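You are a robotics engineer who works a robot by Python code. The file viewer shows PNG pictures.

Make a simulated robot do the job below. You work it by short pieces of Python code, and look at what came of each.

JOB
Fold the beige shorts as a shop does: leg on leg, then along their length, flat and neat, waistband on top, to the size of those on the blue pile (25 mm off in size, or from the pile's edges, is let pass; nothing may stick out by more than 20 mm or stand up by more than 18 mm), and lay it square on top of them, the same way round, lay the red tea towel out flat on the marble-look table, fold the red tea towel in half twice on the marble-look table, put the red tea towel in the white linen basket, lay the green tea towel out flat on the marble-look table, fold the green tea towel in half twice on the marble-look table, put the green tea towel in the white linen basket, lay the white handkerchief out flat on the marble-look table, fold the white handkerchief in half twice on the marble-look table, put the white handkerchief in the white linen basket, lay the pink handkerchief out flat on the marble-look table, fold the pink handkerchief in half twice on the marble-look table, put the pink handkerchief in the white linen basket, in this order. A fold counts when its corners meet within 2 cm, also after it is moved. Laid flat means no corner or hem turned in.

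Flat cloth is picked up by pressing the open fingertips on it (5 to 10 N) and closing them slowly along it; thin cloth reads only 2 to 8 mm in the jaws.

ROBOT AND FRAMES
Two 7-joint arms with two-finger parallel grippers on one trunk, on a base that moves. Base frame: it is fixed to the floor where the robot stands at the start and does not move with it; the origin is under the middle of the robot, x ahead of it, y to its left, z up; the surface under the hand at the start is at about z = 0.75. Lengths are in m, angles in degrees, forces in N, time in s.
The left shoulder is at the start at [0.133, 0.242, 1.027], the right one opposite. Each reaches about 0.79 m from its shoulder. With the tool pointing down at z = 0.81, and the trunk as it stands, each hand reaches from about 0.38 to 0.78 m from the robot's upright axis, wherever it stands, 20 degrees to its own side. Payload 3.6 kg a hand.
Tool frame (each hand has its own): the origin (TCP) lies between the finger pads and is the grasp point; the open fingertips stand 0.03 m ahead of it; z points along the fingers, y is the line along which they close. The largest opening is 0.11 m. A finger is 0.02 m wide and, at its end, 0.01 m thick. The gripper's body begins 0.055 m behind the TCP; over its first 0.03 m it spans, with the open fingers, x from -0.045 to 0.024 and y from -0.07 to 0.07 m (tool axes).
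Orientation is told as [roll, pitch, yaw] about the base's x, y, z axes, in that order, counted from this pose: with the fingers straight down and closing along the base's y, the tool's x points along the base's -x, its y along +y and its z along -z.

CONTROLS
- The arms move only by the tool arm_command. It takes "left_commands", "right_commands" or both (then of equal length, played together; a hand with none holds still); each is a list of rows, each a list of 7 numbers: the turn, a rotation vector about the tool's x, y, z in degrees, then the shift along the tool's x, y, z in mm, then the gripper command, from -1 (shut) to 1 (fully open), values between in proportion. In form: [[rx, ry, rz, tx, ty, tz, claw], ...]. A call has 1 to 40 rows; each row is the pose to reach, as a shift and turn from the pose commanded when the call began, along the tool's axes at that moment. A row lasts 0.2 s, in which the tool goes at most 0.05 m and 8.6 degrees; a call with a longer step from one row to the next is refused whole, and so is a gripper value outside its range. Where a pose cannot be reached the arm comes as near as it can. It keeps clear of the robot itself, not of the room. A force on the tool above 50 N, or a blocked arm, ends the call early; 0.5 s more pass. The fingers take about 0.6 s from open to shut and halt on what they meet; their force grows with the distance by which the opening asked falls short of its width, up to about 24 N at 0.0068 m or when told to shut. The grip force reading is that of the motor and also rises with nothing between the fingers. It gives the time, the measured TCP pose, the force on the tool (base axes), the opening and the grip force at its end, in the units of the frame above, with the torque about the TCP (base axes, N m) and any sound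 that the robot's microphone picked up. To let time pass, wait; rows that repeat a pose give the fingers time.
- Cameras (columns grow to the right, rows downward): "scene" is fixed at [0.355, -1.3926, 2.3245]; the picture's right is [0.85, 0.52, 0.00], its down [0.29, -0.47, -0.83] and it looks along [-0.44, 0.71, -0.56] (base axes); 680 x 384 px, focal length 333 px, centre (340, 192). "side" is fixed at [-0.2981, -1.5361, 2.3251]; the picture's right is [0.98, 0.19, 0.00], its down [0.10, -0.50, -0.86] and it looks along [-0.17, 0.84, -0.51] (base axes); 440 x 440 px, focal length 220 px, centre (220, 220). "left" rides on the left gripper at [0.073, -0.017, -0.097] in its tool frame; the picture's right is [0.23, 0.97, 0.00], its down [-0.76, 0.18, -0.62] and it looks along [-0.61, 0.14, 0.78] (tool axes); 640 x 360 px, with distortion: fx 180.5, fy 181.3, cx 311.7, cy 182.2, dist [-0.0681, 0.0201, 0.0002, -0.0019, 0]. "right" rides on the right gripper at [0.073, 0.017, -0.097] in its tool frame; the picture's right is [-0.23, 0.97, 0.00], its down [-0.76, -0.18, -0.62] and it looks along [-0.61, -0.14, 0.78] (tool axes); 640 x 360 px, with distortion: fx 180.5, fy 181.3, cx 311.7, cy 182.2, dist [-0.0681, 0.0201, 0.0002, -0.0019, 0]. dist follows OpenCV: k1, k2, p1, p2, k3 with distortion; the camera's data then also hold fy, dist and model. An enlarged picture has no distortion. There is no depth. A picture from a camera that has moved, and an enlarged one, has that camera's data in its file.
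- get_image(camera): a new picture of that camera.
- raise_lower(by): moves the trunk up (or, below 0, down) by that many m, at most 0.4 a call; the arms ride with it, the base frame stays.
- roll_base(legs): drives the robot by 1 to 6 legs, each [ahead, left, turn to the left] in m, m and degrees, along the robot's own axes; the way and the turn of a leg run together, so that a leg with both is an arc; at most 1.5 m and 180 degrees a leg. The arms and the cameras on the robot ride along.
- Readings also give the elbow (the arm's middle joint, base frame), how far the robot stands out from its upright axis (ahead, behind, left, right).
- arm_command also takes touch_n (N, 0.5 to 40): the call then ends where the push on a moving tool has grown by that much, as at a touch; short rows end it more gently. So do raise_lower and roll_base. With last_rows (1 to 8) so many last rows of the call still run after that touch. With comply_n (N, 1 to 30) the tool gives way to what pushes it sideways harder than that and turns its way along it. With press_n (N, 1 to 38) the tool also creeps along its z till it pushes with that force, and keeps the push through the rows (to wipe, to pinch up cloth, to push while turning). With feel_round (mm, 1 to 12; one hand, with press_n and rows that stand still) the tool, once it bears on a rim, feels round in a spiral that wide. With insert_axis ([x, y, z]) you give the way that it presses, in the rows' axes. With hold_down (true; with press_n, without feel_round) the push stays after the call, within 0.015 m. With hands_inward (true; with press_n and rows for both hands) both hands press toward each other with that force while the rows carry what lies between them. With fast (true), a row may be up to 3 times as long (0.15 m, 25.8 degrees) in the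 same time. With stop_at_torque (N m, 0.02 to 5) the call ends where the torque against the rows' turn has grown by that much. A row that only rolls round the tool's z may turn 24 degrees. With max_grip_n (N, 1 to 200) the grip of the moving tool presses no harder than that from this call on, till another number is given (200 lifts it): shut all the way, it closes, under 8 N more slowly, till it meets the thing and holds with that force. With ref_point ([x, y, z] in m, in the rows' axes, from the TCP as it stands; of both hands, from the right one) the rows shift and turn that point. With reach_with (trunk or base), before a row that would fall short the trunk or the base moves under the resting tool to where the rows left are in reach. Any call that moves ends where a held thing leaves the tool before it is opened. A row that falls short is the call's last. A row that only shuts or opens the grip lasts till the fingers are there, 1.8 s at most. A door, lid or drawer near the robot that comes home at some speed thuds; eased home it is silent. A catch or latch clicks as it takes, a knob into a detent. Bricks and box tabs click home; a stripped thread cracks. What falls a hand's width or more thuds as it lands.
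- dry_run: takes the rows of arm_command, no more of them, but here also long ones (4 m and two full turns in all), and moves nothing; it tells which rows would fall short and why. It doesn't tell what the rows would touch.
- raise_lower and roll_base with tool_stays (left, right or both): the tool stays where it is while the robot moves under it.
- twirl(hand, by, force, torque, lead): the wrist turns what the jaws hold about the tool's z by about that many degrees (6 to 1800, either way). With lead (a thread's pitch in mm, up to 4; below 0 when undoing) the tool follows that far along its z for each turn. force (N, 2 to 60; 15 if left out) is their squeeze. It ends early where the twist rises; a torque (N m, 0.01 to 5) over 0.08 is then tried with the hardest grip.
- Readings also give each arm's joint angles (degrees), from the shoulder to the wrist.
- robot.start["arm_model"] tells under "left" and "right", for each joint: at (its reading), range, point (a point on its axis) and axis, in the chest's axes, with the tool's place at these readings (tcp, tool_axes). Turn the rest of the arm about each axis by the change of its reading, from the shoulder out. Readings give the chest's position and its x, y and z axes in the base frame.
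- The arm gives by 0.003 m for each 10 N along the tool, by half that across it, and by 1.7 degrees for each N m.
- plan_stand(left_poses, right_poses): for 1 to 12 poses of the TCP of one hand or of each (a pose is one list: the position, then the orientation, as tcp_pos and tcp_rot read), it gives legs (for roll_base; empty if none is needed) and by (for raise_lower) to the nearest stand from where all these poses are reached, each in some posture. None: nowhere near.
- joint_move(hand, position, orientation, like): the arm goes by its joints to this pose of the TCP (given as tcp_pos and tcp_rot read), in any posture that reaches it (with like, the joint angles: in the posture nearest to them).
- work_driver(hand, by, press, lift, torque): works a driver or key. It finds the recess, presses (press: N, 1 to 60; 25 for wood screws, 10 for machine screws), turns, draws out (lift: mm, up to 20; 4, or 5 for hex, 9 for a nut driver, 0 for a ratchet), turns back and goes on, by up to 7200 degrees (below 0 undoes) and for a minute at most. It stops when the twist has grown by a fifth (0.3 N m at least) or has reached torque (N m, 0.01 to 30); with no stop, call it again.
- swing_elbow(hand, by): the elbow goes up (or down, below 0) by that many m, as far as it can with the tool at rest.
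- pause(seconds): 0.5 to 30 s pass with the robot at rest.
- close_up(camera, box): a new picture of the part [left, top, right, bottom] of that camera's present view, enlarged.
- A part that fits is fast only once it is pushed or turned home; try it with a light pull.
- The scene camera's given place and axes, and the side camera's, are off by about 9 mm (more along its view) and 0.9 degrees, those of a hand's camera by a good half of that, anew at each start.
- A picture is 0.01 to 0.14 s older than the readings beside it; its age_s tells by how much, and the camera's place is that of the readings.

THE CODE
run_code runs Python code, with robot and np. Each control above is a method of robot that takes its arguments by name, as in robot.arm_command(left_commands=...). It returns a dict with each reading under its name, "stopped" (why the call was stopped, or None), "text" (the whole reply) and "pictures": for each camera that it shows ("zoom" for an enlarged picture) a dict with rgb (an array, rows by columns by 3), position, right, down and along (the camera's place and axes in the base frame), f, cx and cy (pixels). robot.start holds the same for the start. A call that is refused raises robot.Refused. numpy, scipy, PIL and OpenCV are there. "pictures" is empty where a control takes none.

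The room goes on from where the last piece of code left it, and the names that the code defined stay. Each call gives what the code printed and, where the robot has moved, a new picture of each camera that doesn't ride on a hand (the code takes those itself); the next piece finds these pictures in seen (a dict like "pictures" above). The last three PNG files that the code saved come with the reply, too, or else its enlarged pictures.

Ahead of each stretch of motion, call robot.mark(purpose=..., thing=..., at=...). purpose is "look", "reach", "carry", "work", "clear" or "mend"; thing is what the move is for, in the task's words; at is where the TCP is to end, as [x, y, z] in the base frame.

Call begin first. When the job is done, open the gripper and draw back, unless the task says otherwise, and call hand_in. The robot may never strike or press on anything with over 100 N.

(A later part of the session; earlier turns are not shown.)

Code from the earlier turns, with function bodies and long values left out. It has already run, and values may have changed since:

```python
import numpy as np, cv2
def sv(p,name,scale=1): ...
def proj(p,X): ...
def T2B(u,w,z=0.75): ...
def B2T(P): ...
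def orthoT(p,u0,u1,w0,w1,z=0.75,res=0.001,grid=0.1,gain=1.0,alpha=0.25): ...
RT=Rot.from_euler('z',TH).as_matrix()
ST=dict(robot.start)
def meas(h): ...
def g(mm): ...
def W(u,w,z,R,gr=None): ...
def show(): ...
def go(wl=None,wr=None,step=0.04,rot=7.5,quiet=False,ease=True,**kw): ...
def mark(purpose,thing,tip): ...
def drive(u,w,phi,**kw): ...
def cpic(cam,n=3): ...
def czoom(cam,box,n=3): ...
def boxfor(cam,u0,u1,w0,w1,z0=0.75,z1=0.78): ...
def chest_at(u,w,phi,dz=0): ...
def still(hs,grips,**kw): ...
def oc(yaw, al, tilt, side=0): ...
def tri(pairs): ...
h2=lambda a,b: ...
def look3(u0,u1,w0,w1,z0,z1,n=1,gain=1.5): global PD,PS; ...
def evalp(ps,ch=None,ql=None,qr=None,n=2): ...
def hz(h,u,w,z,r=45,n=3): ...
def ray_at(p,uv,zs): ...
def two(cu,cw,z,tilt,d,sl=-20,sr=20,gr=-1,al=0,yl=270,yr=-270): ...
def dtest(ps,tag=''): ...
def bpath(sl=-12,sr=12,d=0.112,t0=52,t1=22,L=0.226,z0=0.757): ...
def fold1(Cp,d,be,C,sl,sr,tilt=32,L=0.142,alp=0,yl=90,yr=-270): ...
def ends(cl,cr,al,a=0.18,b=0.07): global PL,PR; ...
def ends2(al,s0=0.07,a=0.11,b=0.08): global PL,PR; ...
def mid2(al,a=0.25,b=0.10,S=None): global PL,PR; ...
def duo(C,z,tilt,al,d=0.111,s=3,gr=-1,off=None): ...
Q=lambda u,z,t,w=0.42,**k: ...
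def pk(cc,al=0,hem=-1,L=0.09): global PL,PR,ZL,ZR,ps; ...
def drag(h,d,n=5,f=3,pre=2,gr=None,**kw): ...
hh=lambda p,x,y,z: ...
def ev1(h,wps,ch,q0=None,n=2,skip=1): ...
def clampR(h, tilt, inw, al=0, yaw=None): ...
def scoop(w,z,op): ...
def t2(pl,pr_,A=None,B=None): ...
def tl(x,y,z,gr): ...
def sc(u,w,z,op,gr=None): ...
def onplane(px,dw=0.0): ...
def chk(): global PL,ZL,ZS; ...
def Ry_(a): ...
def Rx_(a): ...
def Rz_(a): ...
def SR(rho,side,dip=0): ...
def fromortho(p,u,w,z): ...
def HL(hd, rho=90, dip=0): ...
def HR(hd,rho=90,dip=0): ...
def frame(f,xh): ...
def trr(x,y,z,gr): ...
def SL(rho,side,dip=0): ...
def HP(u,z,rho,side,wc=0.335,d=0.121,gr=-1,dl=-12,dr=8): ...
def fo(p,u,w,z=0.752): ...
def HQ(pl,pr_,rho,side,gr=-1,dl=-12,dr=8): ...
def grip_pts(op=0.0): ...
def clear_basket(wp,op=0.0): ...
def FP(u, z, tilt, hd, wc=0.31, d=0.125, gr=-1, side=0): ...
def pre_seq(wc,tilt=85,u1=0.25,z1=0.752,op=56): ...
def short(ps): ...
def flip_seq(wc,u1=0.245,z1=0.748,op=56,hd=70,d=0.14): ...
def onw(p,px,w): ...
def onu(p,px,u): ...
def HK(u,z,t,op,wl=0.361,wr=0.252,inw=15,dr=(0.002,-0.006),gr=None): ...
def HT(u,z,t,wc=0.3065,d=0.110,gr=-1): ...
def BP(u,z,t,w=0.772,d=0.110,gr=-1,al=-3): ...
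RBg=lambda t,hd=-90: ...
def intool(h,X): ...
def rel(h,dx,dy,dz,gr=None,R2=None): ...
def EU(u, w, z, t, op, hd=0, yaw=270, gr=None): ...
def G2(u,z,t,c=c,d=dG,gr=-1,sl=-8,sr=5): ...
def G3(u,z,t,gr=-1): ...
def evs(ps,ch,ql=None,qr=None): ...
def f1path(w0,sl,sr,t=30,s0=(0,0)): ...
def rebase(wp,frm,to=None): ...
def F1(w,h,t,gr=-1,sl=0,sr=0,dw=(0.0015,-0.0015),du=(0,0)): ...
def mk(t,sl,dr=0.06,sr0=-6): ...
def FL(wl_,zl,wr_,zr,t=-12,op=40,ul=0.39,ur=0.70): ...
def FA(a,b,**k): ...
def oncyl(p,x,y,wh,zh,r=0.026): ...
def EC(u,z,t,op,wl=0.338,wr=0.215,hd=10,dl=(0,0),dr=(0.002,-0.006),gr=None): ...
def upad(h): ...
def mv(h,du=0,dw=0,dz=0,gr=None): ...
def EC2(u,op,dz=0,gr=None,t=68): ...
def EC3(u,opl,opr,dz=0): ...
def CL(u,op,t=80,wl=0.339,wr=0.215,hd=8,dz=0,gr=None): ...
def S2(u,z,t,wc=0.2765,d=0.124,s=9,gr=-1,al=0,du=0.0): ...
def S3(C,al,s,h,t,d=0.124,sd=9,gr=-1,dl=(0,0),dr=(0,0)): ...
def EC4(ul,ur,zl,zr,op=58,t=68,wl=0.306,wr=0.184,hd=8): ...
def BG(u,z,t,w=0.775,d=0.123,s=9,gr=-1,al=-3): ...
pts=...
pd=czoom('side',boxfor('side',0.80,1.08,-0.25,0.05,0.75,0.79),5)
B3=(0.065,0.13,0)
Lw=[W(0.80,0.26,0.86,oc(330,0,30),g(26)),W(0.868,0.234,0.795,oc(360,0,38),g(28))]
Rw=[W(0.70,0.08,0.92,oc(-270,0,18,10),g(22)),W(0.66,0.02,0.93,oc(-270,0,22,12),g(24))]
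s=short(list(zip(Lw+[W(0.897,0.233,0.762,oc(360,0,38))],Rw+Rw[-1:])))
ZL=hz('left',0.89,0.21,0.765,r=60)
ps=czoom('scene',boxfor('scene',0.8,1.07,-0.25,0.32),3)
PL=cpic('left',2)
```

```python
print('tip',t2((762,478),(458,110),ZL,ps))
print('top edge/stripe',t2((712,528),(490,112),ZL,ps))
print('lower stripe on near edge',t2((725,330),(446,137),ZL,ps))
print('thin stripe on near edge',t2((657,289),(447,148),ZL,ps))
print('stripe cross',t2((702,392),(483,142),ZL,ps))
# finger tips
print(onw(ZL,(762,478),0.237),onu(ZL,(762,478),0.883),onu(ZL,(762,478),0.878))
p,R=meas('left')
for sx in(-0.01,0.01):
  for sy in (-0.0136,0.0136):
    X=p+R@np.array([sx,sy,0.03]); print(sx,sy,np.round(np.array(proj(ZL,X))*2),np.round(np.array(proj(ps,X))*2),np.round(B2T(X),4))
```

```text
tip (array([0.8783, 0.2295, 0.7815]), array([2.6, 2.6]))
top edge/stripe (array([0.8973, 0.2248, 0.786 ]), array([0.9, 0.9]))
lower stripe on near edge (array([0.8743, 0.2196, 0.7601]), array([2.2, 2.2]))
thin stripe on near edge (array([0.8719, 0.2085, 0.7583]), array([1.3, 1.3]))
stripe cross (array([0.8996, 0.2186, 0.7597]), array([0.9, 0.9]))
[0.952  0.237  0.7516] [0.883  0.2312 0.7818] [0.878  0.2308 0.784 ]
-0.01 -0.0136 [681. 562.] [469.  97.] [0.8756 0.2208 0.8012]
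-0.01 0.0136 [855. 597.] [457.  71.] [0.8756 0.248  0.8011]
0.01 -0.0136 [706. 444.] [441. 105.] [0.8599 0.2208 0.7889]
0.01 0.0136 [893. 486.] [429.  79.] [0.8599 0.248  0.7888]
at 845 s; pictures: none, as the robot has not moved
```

```python
R0=oc(360,0,38)
mark('reach','white handkerchief corner',(0.893,0.2245,0.768))
go([W(0.874,0.2255,0.787,R0,g(27)),W(0.893,0.2245,0.7685,R0,g(27))],None,step=0.015)
ZL=hz('left',0.89,0.225,0.772,r=45); sv(np.clip(ZL['rgb']*1.4,0,255),'a.png',2)
ps=czoom('scene',boxfor('scene',0.82,1.0,0.12,0.30),3); sv(np.clip(ps['rgb']*1.2,0,255),'b.png',2)
```

```text
>> left joints allow a turn about the tool's z of: [230.0, -110.0]
left tip [0.8935 0.2246 0.7684] rot [0.3, -37.9, 19.8] F [-0.1, 0.7, -1.2] w 0.0272 gf 0.1 elb [0.506 0.365 0.975] q [98.0, 5.9, -85.4, 41.2, 72.2, -64.5, 61.9]
right tip [0.6599 0.0204 0.9301] rot [-22.4, -11.0, 114.5] F [0.0, 0.4, -1.1] w 0.0239 gf 0.2 elb [ 0.48  -0.257  0.988] q [96.8, 30.1, -55.9, 107.0, 115.1, -125.9, 19.5]
t 846.0 base [0.067 0.12 ] 0.3 chest [0.181 0.119 1.035] stopped None
at 846 s; pictures: scene, side, a.png, b.png
```

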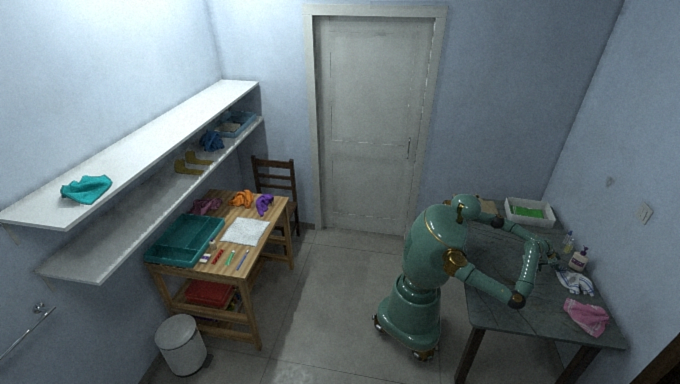

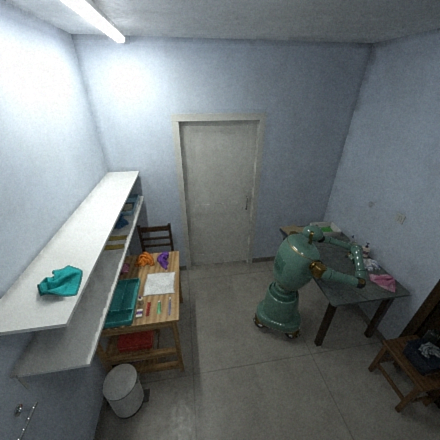

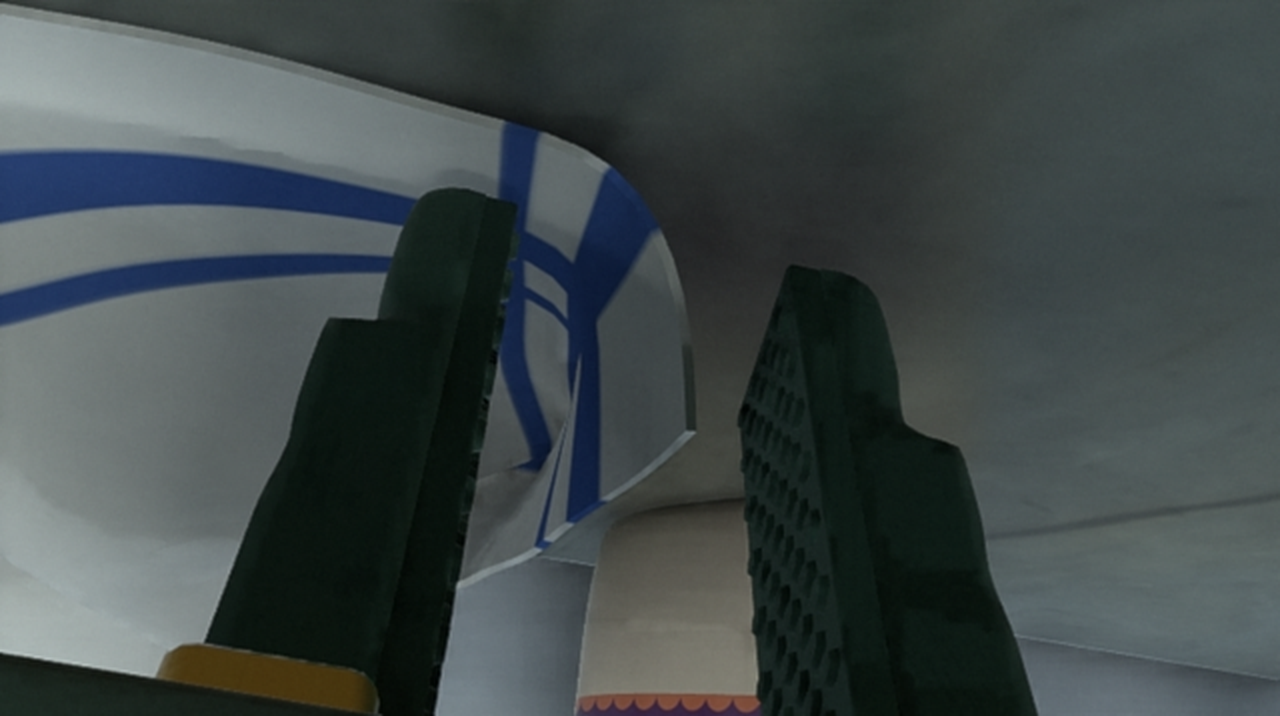

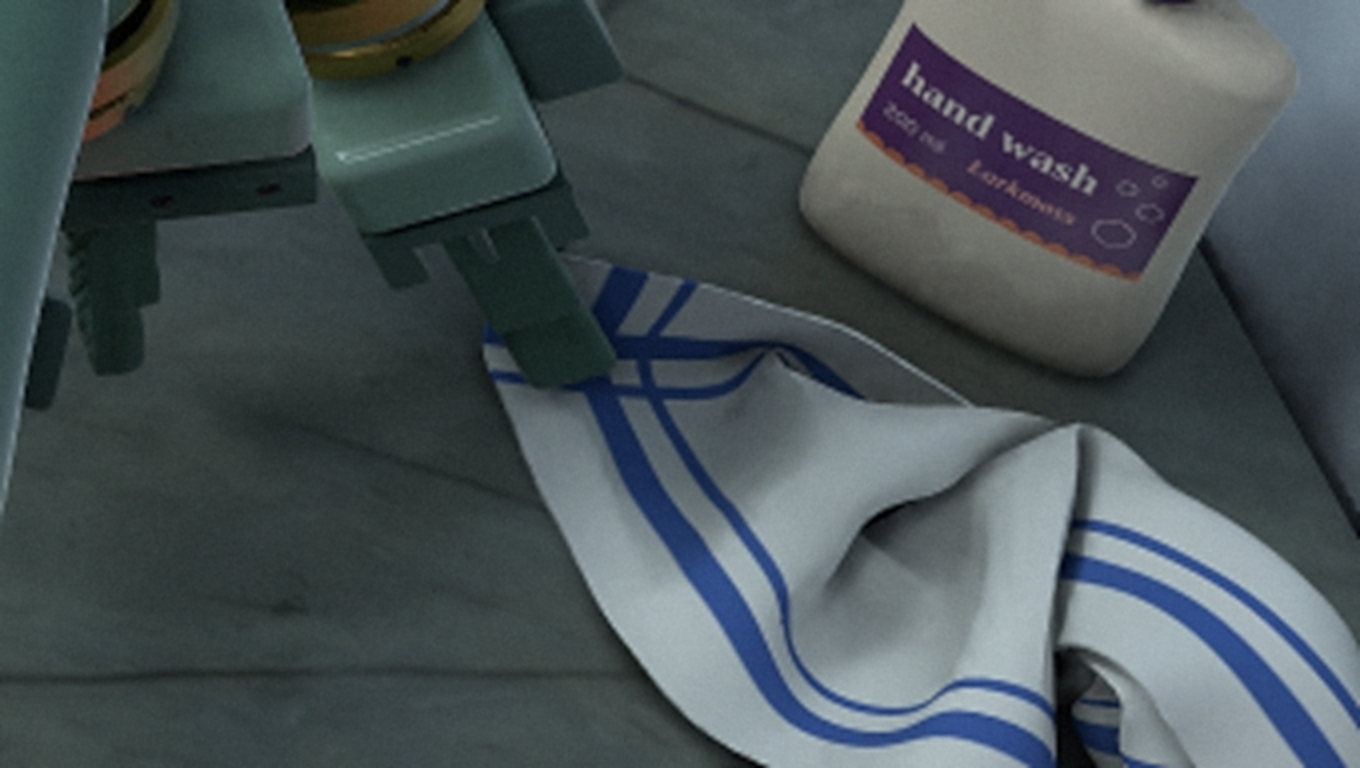

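```python
still(['left'],[g(20),g(14),-1]); print(ST['left_grip_width'],ST['left_gripper_force'],ST['left_force'])
wl=[W(0.888,0.2245,0.80,oc(360,0,38),-1),W(0.84,0.215,0.92,oc(335,-10,38),-1),W(0.76,0.18,1.10,oc(295,-30,42),-1),W(0.69,0.14,1.25,oc(270,-45,48),-1)]
p0,R0r=meas('right')
wr=[W(0.655,0.015,0.935,R0r,g(24)),W(0.63,-0.02,0.95,oc(-290,15,35),g(30)),W(0.59,-0.04,0.97,oc(-330,35,62),g(36)),W(0.57,-0.02,0.975,oc(-360,45,85),g(40))]
print(evalp(list(zip(wl,wr))))
print(short(list(zip(wl,wr))))
ZL=hz('left',0.89,0.225,0.772,r=45); sv(np.clip(ZL['rgb']*1.4,0,255),'a.png',2)
```

```text
>> left_mean force: [0.04, 0.6, -1.36] | right_mean force: [-0.03, 0.44, -1.11] | left joints allow a turn about the tool's z of: [230.0, -110.0]
0.002 23.3 [0.0, 0.5, -1.5]
 l e0.000/0 marg [34, 30, 62, 42, 40, 55, 107] minelbz 0.98 r e0.013/3 marg [73, 51, 91, 1, 48, 38, 139] minelbz 0.76 gap 0.271
(19, '-R', 'right hand would fall short: row 14, 15, 16, 17, 18, 19 (row 14: joint 4 at its end (1 is at the shoulder); short by 0.006 m and 6.0 degrees; the last pose is in reach with the trunk moved by 0.05 m; with reach_with the robot looks for a place from which the rows are in reach)')
at 847 s; pictures: scene, side, a.png
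```

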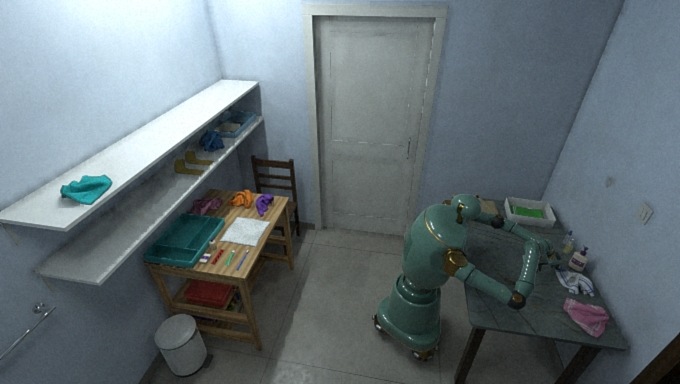

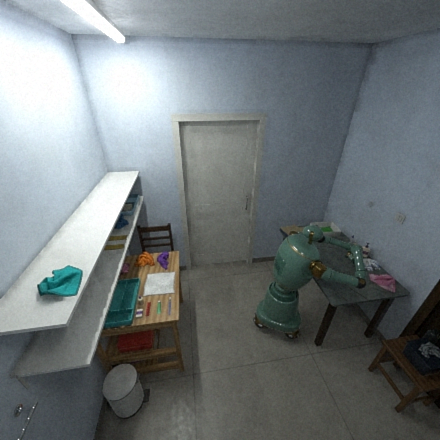

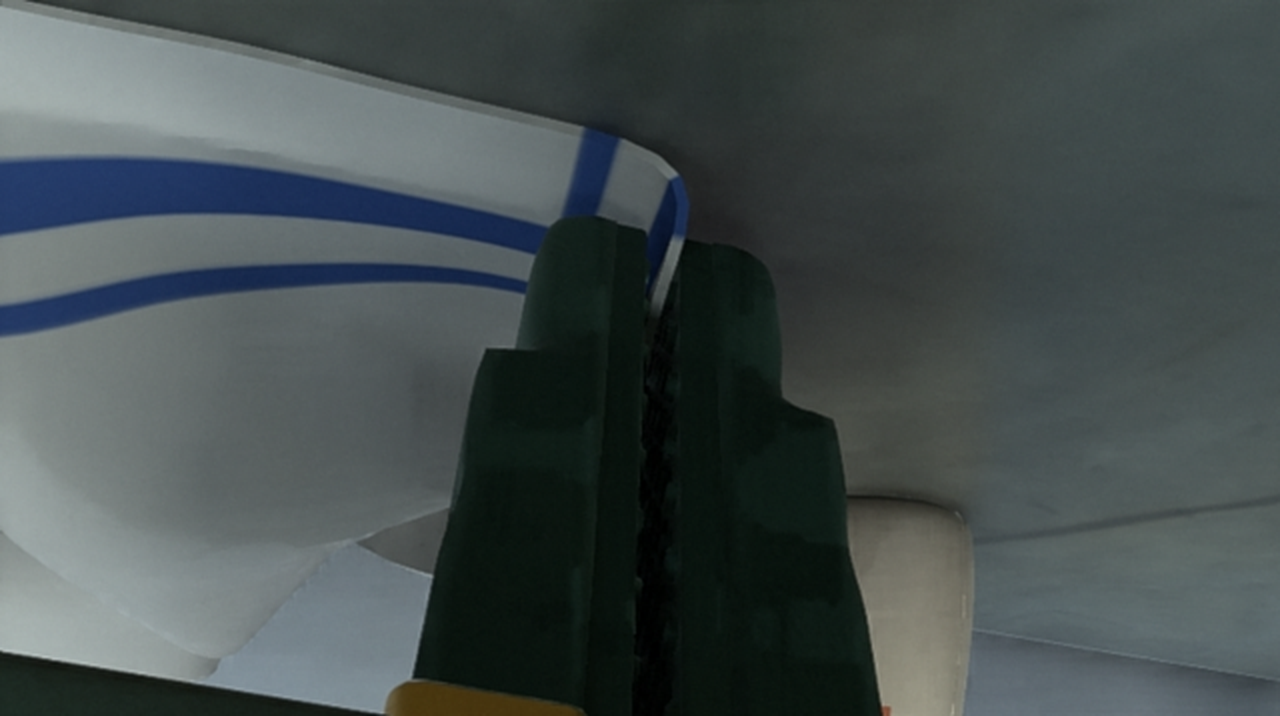

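```python
wl=[W(0.888,0.2245,0.80,oc(360,0,38),-1),W(0.85,0.215,0.92,oc(335,-10,38),-1),W(0.78,0.185,1.10,oc(295,-30,44),-1),W(0.73,0.16,1.27,oc(270,-45,55),-1)]
for last in [W(0.64,0.0,1.0,oc(-350,40,65),g(40)),W(0.66,0.02,1.0,oc(-360,45,70),g(40)),W(0.65,-0.01,1.0,oc(-360,45,60),g(40))]:
    wr=[W(0.66,0.015,0.935,R0r,g(24)),W(0.655,0.0,0.955,oc(-290,15,30),g(30)),W(0.65,-0.01,0.98,oc(-325,30,48),g(36)),last]
    print(evalp(list(zip(wl,wr))))
    print(short(list(zip(wl,wr))))
```

```text
l e0.000/0 marg [36, 30, 62, 42, 46, 62, 107] minelbz 0.98 r e0.000/0 marg [69, 53, 88, 11, 48, 36, 131] minelbz 0.90 gap 0.268
(19, '--', 'every row is in reach')
 l e0.000/0 marg [36, 30, 62, 42, 46, 62, 107] minelbz 0.98 r e0.000/0 marg [69, 53, 88, 16, 48, 36, 133] minelbz 0.87 gap 0.268
(19, '--', 'every row is in reach')
 l e0.000/0 marg [36, 30, 62, 42, 46, 62, 107] minelbz 0.98 r e0.000/0 marg [69, 53, 88, 18, 48, 36, 129] minelbz 0.91 gap 0.268
(19, '--', 'every row is in reach')
at 847 s; pictures: scene, side
```

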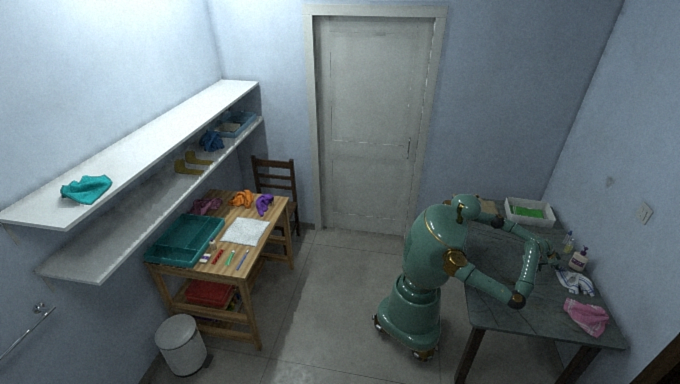

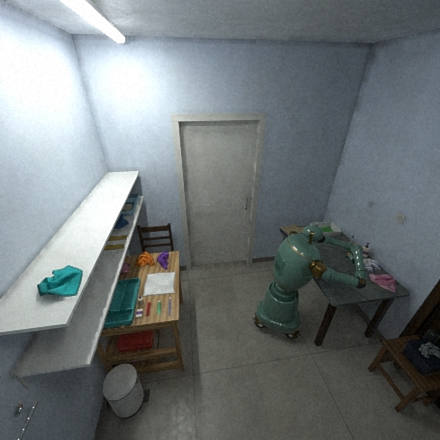

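```python
wr=[W(0.66,0.015,0.935,R0r,g(24)),W(0.655,0.0,0.955,oc(-290,15,30),g(30)),W(0.65,-0.01,0.98,oc(-325,30,48),g(36)),W(0.655,0.01,1.0,oc(-360,45,68),g(40))]
mark('carry','white handkerchief',(0.73,0.16,1.27))
go(wl,wr)
look3(0.62,0.86,0.03,0.29,0.82,1.30,n=3,gain=1.3)
PR=cpic('right',2); sv(np.clip(PR['rgb']*1.3,0,255),'c.png',2)
```

```text
>> left joints allow a turn about the tool's z of: [120.0, -250.0] | right joints allow a turn about the tool's z of: [130.0, -210.0]
left tip [0.7292 0.16   1.2699] rot [55.2, -0.2, -115.1] F [0.9, 0.7, -1.9] w 0.002 gf 24.3 elb [0.466 0.424 1.179] q [134.5, 15.8, -54.5, 59.5, 118.4, -100.7, -52.9]
right tip [0.6545 0.0091 1.0002] rot [-0.2, -67.9, 65.2] F [-0.2, -0.4, -1.2] w 0.0391 gf 0.0 elb [ 0.401 -0.31   0.88 ] q [65.8, 39.2, -23.8, 128.2, 84.8, -83.8, 39.6]
t 851.4 base [0.067 0.12 ] 0.3 chest [0.181 0.119 1.035] stopped None
at 856 s; pictures: scene, side, a.png, b.png, c.png
```

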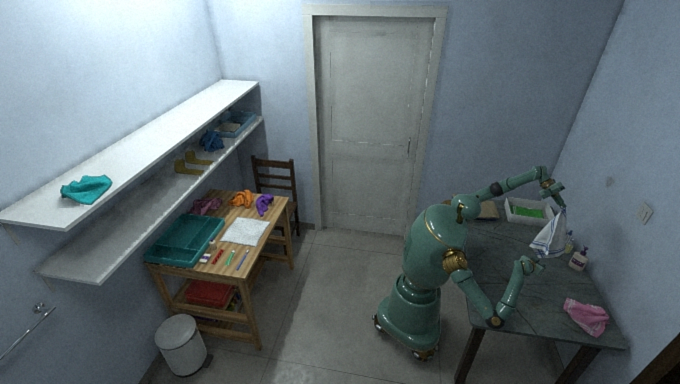

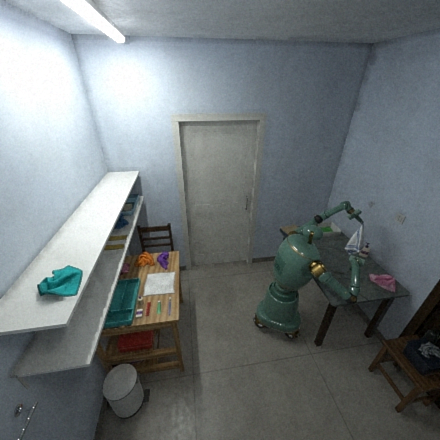

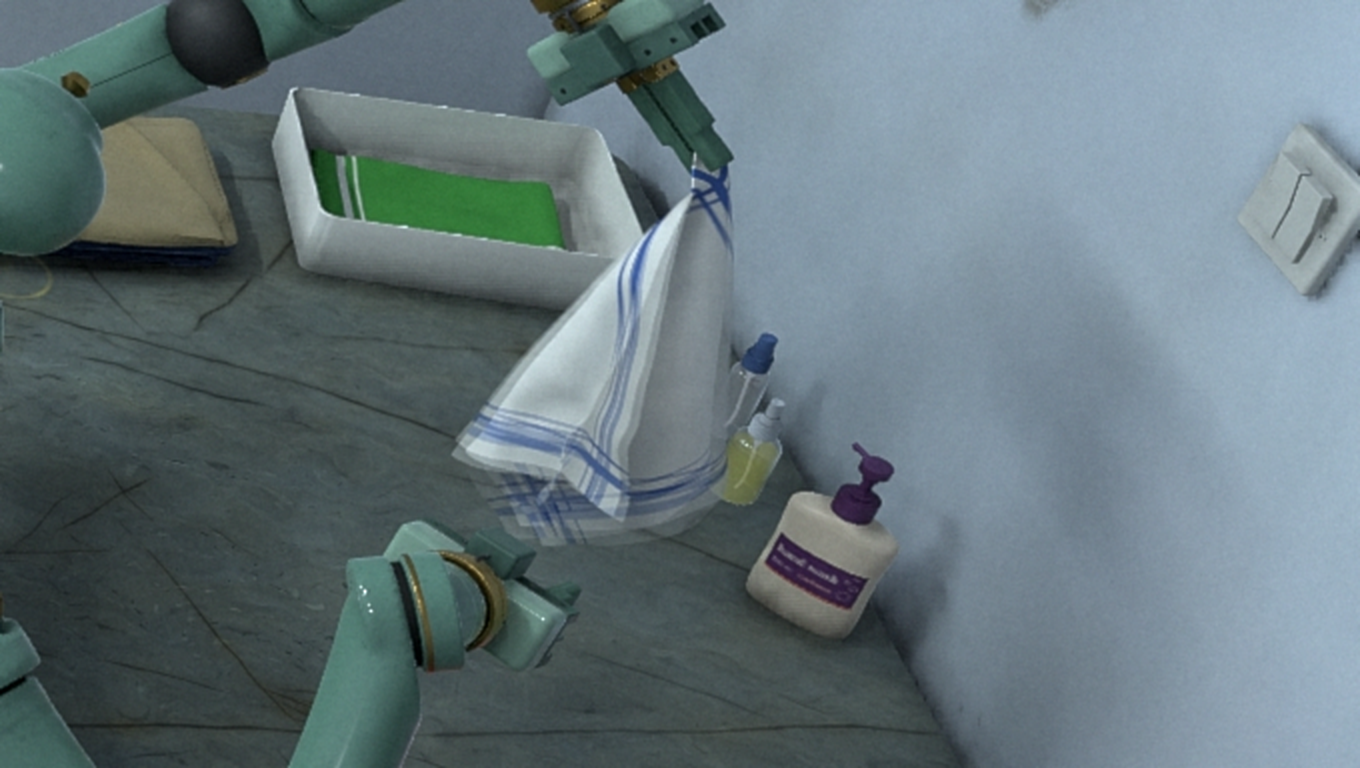

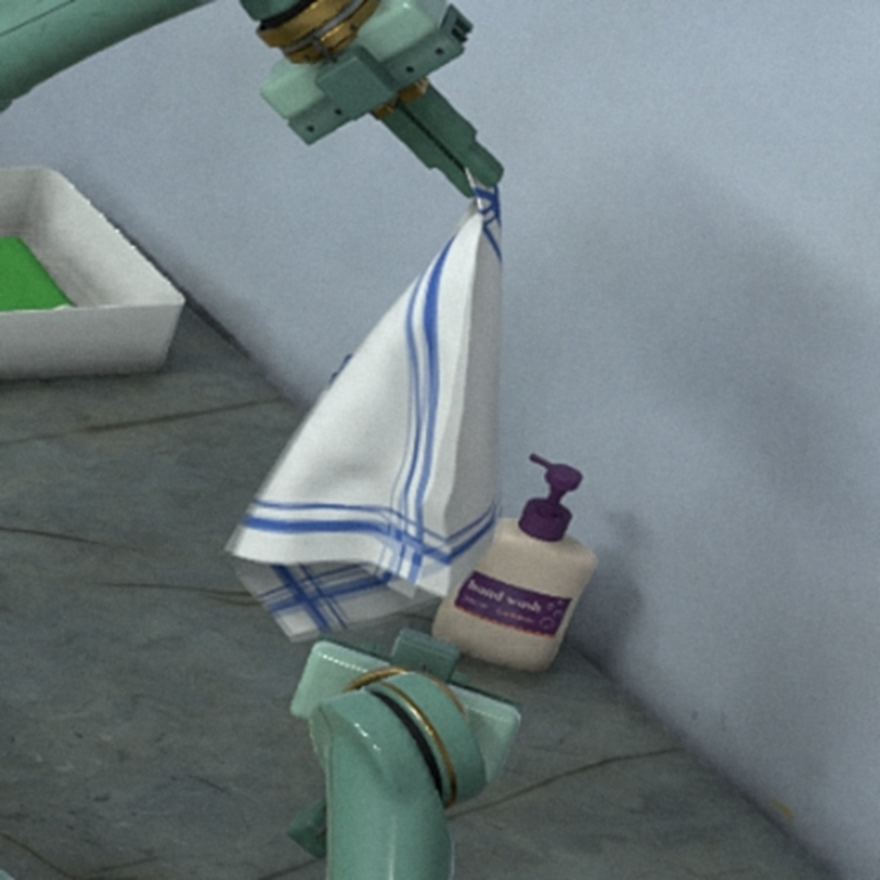

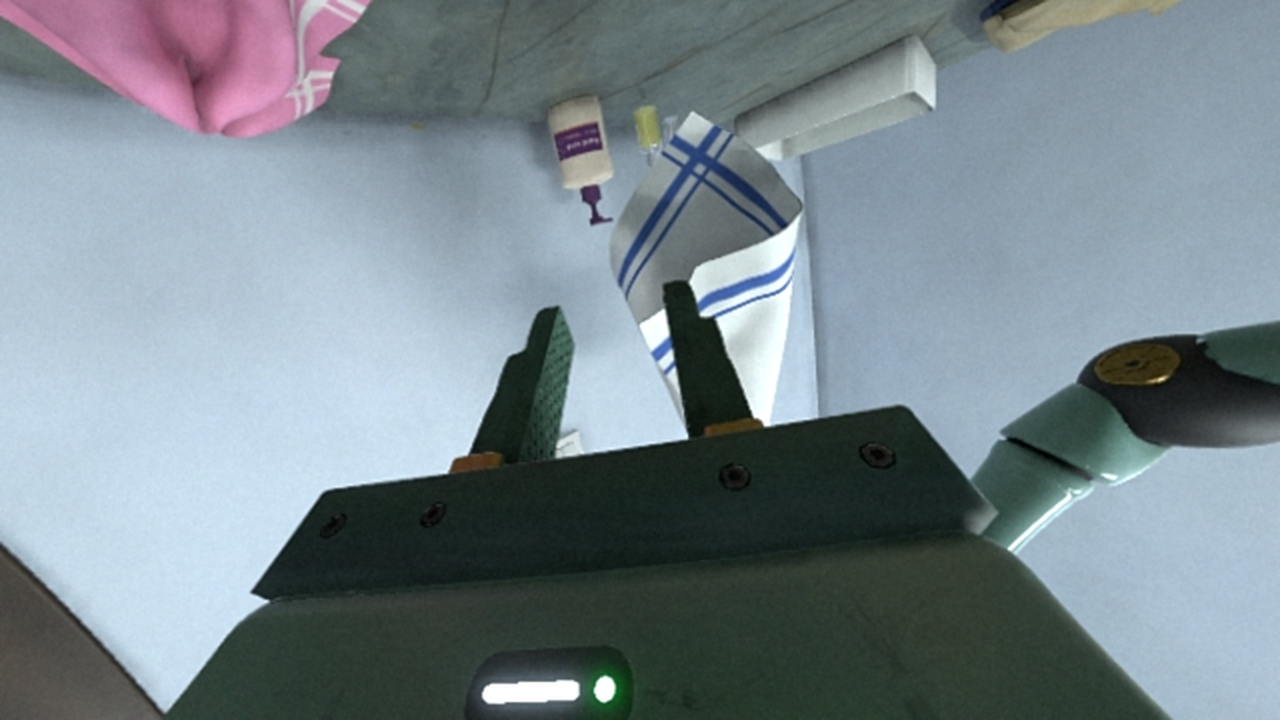

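```python
import time
PS=czoom('scene',boxfor('scene',0.66,0.82,0.06,0.26,0.86,1.12),1); PD=czoom('side',boxfor('side',0.66,0.82,0.06,0.26,0.86,1.12),1)
ZR=hz('right',0.73,0.15,0.99,r=70,n=1); PL=cpic('left',1)
sv(np.hstack([np.clip(cv2.resize(PS['rgb'],(int(PS['rgb'].shape[1]*384/PS['rgb'].shape[0]),384))*1.2,0,255),np.clip(cv2.resize(PD['rgb'],(int(PD['rgb'].shape[1]*384/PD['rgb'].shape[0]),384))*1.2,0,255)]),'a.png',1.7)
sv(np.clip(ZR['rgb']*1.1,0,255),'b.png',2); sv(np.clip(PL['rgb']*1.2,0,255),'c.png',2)
print(PS['rgb'].shape,PD['rgb'].shape)
```

```text
(384, 680, 3) (440, 440, 3)
at 856 s; pictures: a.png, b.png, c.png
```

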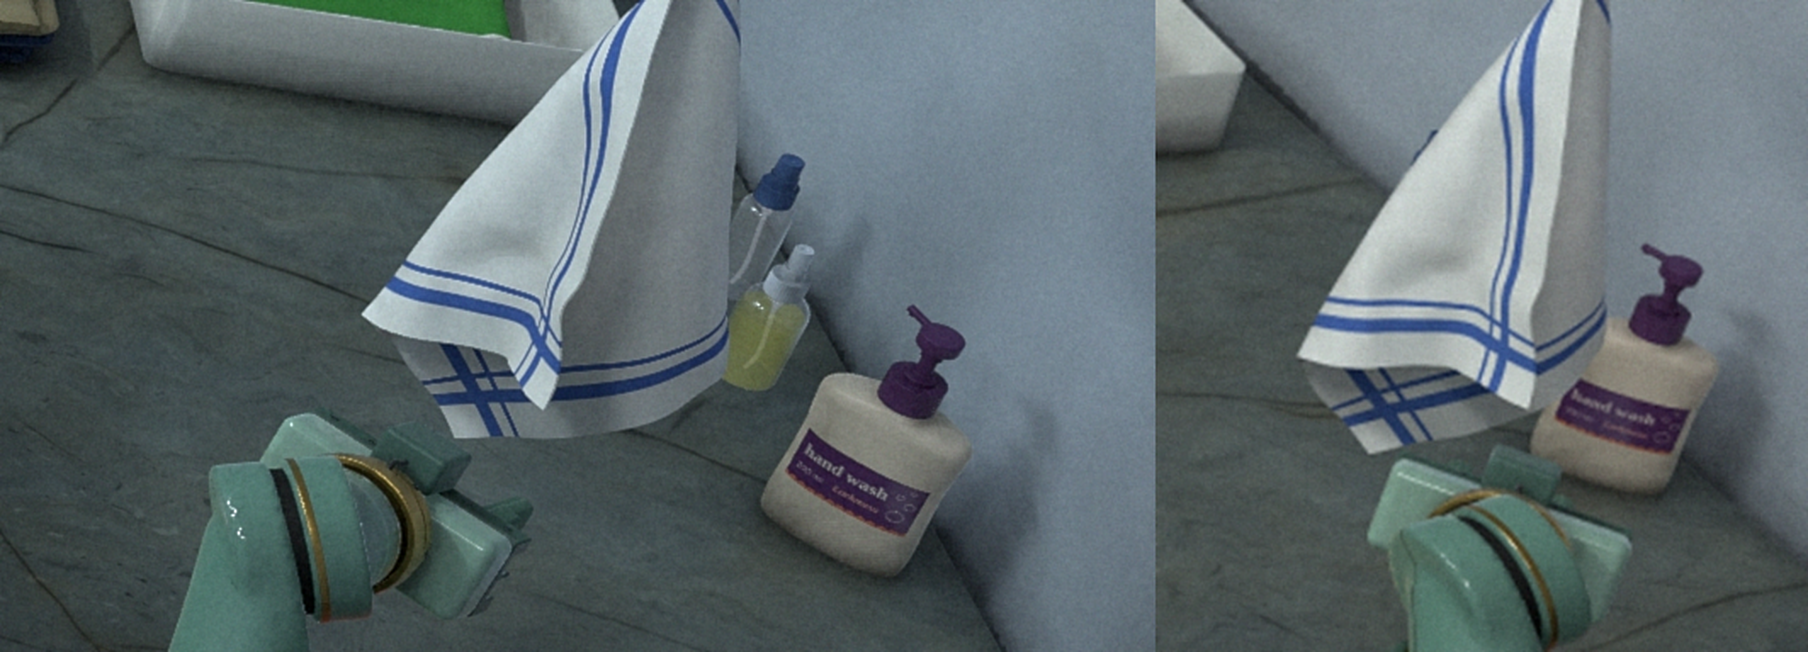

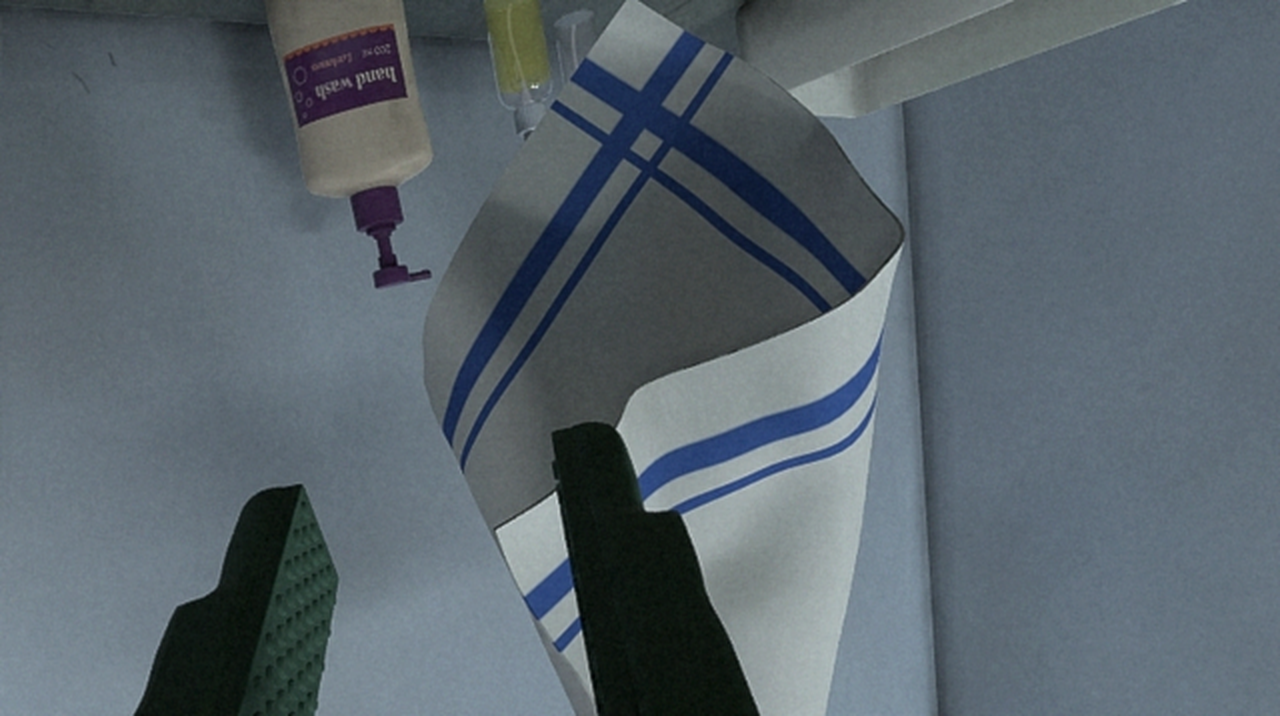

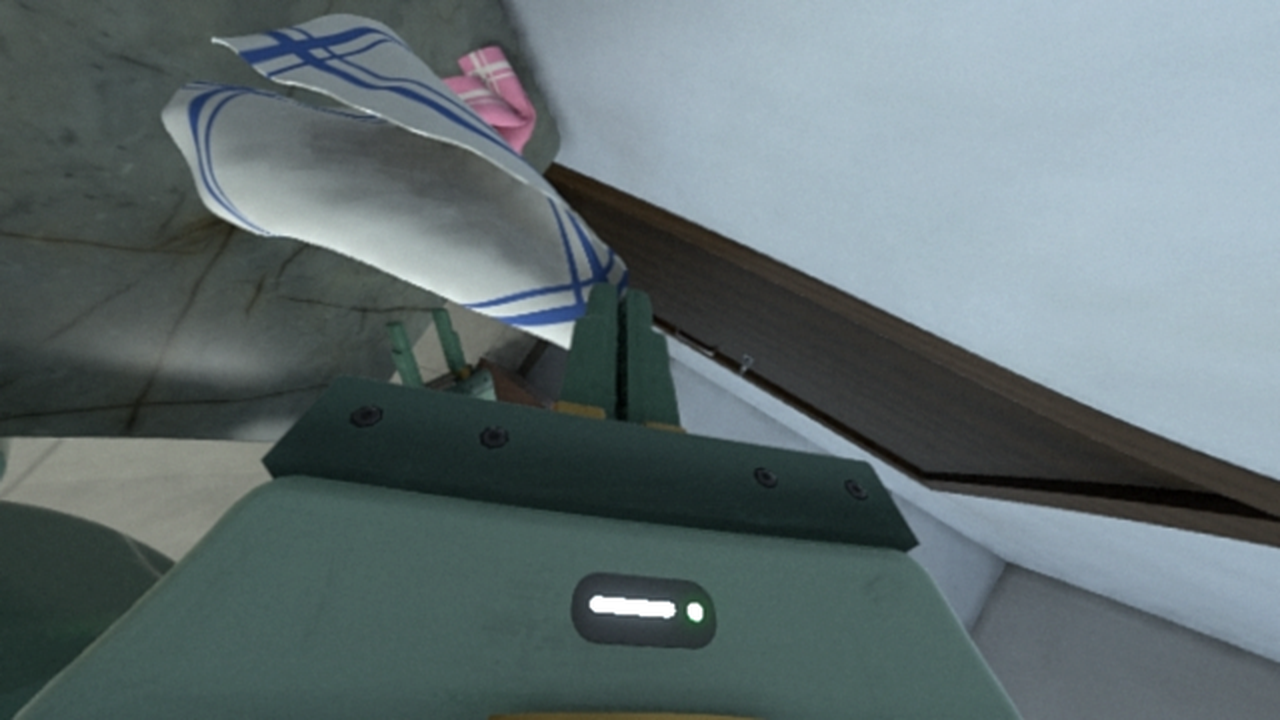

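```python
sS=lambda x,y:(x/1.7,y/1.7); sD=lambda x,y:((x-1156)/1.7*440/384,y/1.7*440/384)
pts={'corner':((545,408),(1533,408)),'stripe on vert edge':((560,368),(1535,366)),'stripe on low edge':((524,384),(1494,389)),'cross':((541,342),(1502,351)),'fold':((363,316),(1298,355)),'far corner':((454,437),(1369,453)),'kink':((506,356),(1474,373))}
for k,(a,b) in pts.items():
    X,e=tri([(PS,sS(*a)),(PD,sD(*b))]); print(k,X,e,np.round(np.array(proj(ZR,T2B(*X)))*2))
print(tri([(PS,sS(363,316)),(ZR,h2(904,236))]),tri([(PS,sS(454,437)),(ZR,h2(629,-3))]),tri([(PS,sS(506,356)),(ZR,h2(636,388))]))
print(tri([(PS,sS(545,408)),(ZR,h2(496,529))]),tri([(PD,sD(1533,408)),(ZR,h2(496,529))]))
```

```text
corner [0.693  0.0459 1.0242] [0.3 0.3] [488. 574.]
stripe on vert edge [0.6989 0.0603 1.0415] [0.3 0.3] [527. 622.]
stripe on low edge [0.6943 0.0755 1.0137] [0. 0.] [562. 499.]
cross [0.6979 0.0841 1.0356] [1.2 1.2] [589. 572.]
fold [0.6496 0.1683 0.9691] [0.9 0.9] [902. 236.]
far corner [0.7239 0.1689 0.8851] [0.1 0.1] [628.   3.]
kink [0.6844 0.0834 1.0224] [1.8 1.8] [619. 524.]
(array([0.6487, 0.1668, 0.9692]), array([0.3, 0.3])) (array([0.7253, 0.1716, 0.8827]), array([0., 0.])) (array([0.704 , 0.1211, 0.9929]), array([0.5, 0.5]))
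(array([0.6984, 0.0556, 1.0161]), array([0.1, 0.1])) (array([0.7007, 0.0553, 1.0163]), array([1.8, 1.8]))
at 856 s; pictures: none, as the robot has not moved
```

```python
C2=np.array([0.6984,0.0556,1.0161])
for hd,t in((70,88),(75,90),(80,90)):
    R=oc(-360,hd,t); z=RT.T@R[:,2]
    wr=[W(*(C2-z*0.025),R,g(36)),W(*(C2+z*0.022),R,g(36))]
    wl=[mv('left'),mv('left')]
    print(hd,t,evalp(list(zip(wl,wr)))); print(short(list(zip(wl,wr))))
    # on to the spread pose
    l2=[W(0.71,0.20,1.20,oc(270,-25,55,-15),-1),W(0.70,0.25,1.14,oc(270,0,60,-30),-1)]
    r2=[W(0.70,0.03,1.07,oc(-320,40,72,8),-1),W(0.70,-0.005,1.14,oc(-270,0,60,20),-1)]
    print(short(list(zip(wl+l2,wr+r2))),evalp(list(zip(wl+l2,wr+r2))))
```

```text
70 88  l e0.000/0 marg [36, 39, 93, 57, 46, 63, 119] minelbz 1.18 r e0.000/0 marg [108, 40, 131, 26, 51, 87, 159] minelbz 0.83 gap 0.387
(7, '--', 'every row is in reach')
(18, '--', 'every row is in reach')  l e0.000/0 marg [36, 39, 91, 35, 46, 63, 119] minelbz 1.06 r e0.000/0 marg [68, 40, 111, 26, 51, 47, 159] minelbz 0.83 gap 0.328
75 90  l e0.000/0 marg [36, 39, 93, 57, 46, 63, 119] minelbz 1.18 r e0.000/0 marg [107, 37, 133, 28, 43, 82, 155] minelbz 0.83 gap 0.390
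(8, '--', 'every row is in reach')
(19, '--', 'every row is in reach')  l e0.000/0 marg [36, 39, 91, 35, 46, 63, 119] minelbz 1.06 r e0.000/0 marg [69, 37, 112, 28, 43, 45, 155] minelbz 0.83 gap 0.328
80 90  l e0.000/0 marg [36, 39, 93, 57, 46, 63, 119] minelbz 1.18 r e0.000/0 marg [105, 36, 134, 31, 36, 75, 153] minelbz 0.84 gap 0.391
(8, '--', 'every row is in reach')
(20, '--', 'every row is in reach')  l e0.000/0 marg [36, 39, 91, 35, 46, 63, 119] minelbz 1.06 r e0.000/0 marg [70, 36, 114, 30, 36, 43, 153] minelbz 0.84 gap 0.328
at 856 s; pictures: scene, side
```

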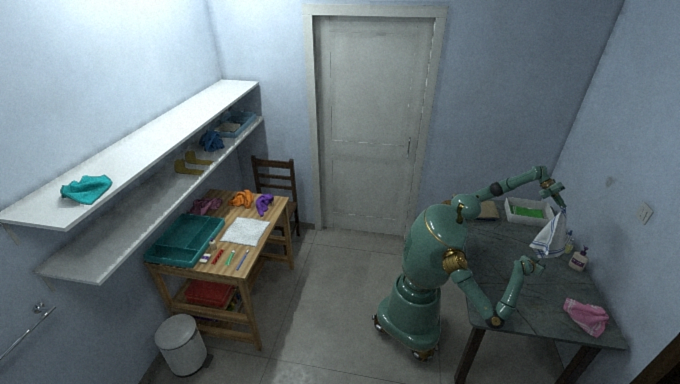

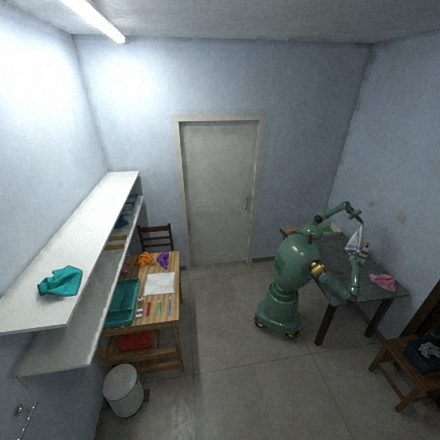

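```python
RR=oc(-360,76,83); zz=RT.T@RR[:,2]
mark('reach','white handkerchief second corner',tuple(C2+zz*0.022))
go(None,[W(*(C2-zz*0.02),RR,g(36))],step=0.03,rot=6)
ZR=hz('right',*C2,r=50,n=1); sv(np.clip(ZR['rgb']*1.2,0,255),'a.png',2)
PS=czoom('scene',boxfor('scene',0.66,0.76,0.0,0.12,0.98,1.06),1); sv(np.clip(PS['rgb']*1.2,0,255),'b.png',2)
PD=czoom('side',boxfor('side',0.66,0.76,0.0,0.12,0.98,1.06),1); sv(np.clip(PD['rgb']*1.2,0,255),'c.png',2)
```

```text
>> right joints allow a turn about the tool's z of: [220.0, -190.0]
left tip [0.7289 0.1597 1.2699] rot [55.2, -0.3, -115.0] F [1.1, 0.6, -1.7] w 0.002 gf 24.2 elb [0.466 0.424 1.179] q [134.5, 15.8, -54.5, 59.6, 118.3, -100.7, -52.7]
right tip [0.6936 0.0373 1.0191] rot [-1.6, -83.5, 97.7] F [-0.5, 0.0, -0.9] w 0.036 gf 0.1 elb [ 0.429 -0.255  0.863] q [66.9, 26.9, -17.7, 96.2, 123.0, -79.4, -15.1]
t 857.4 base [0.067 0.12 ] 0.3 chest [0.181 0.119 1.035] stopped None
at 857 s; pictures: scene, side, a.png, b.png, c.png
```

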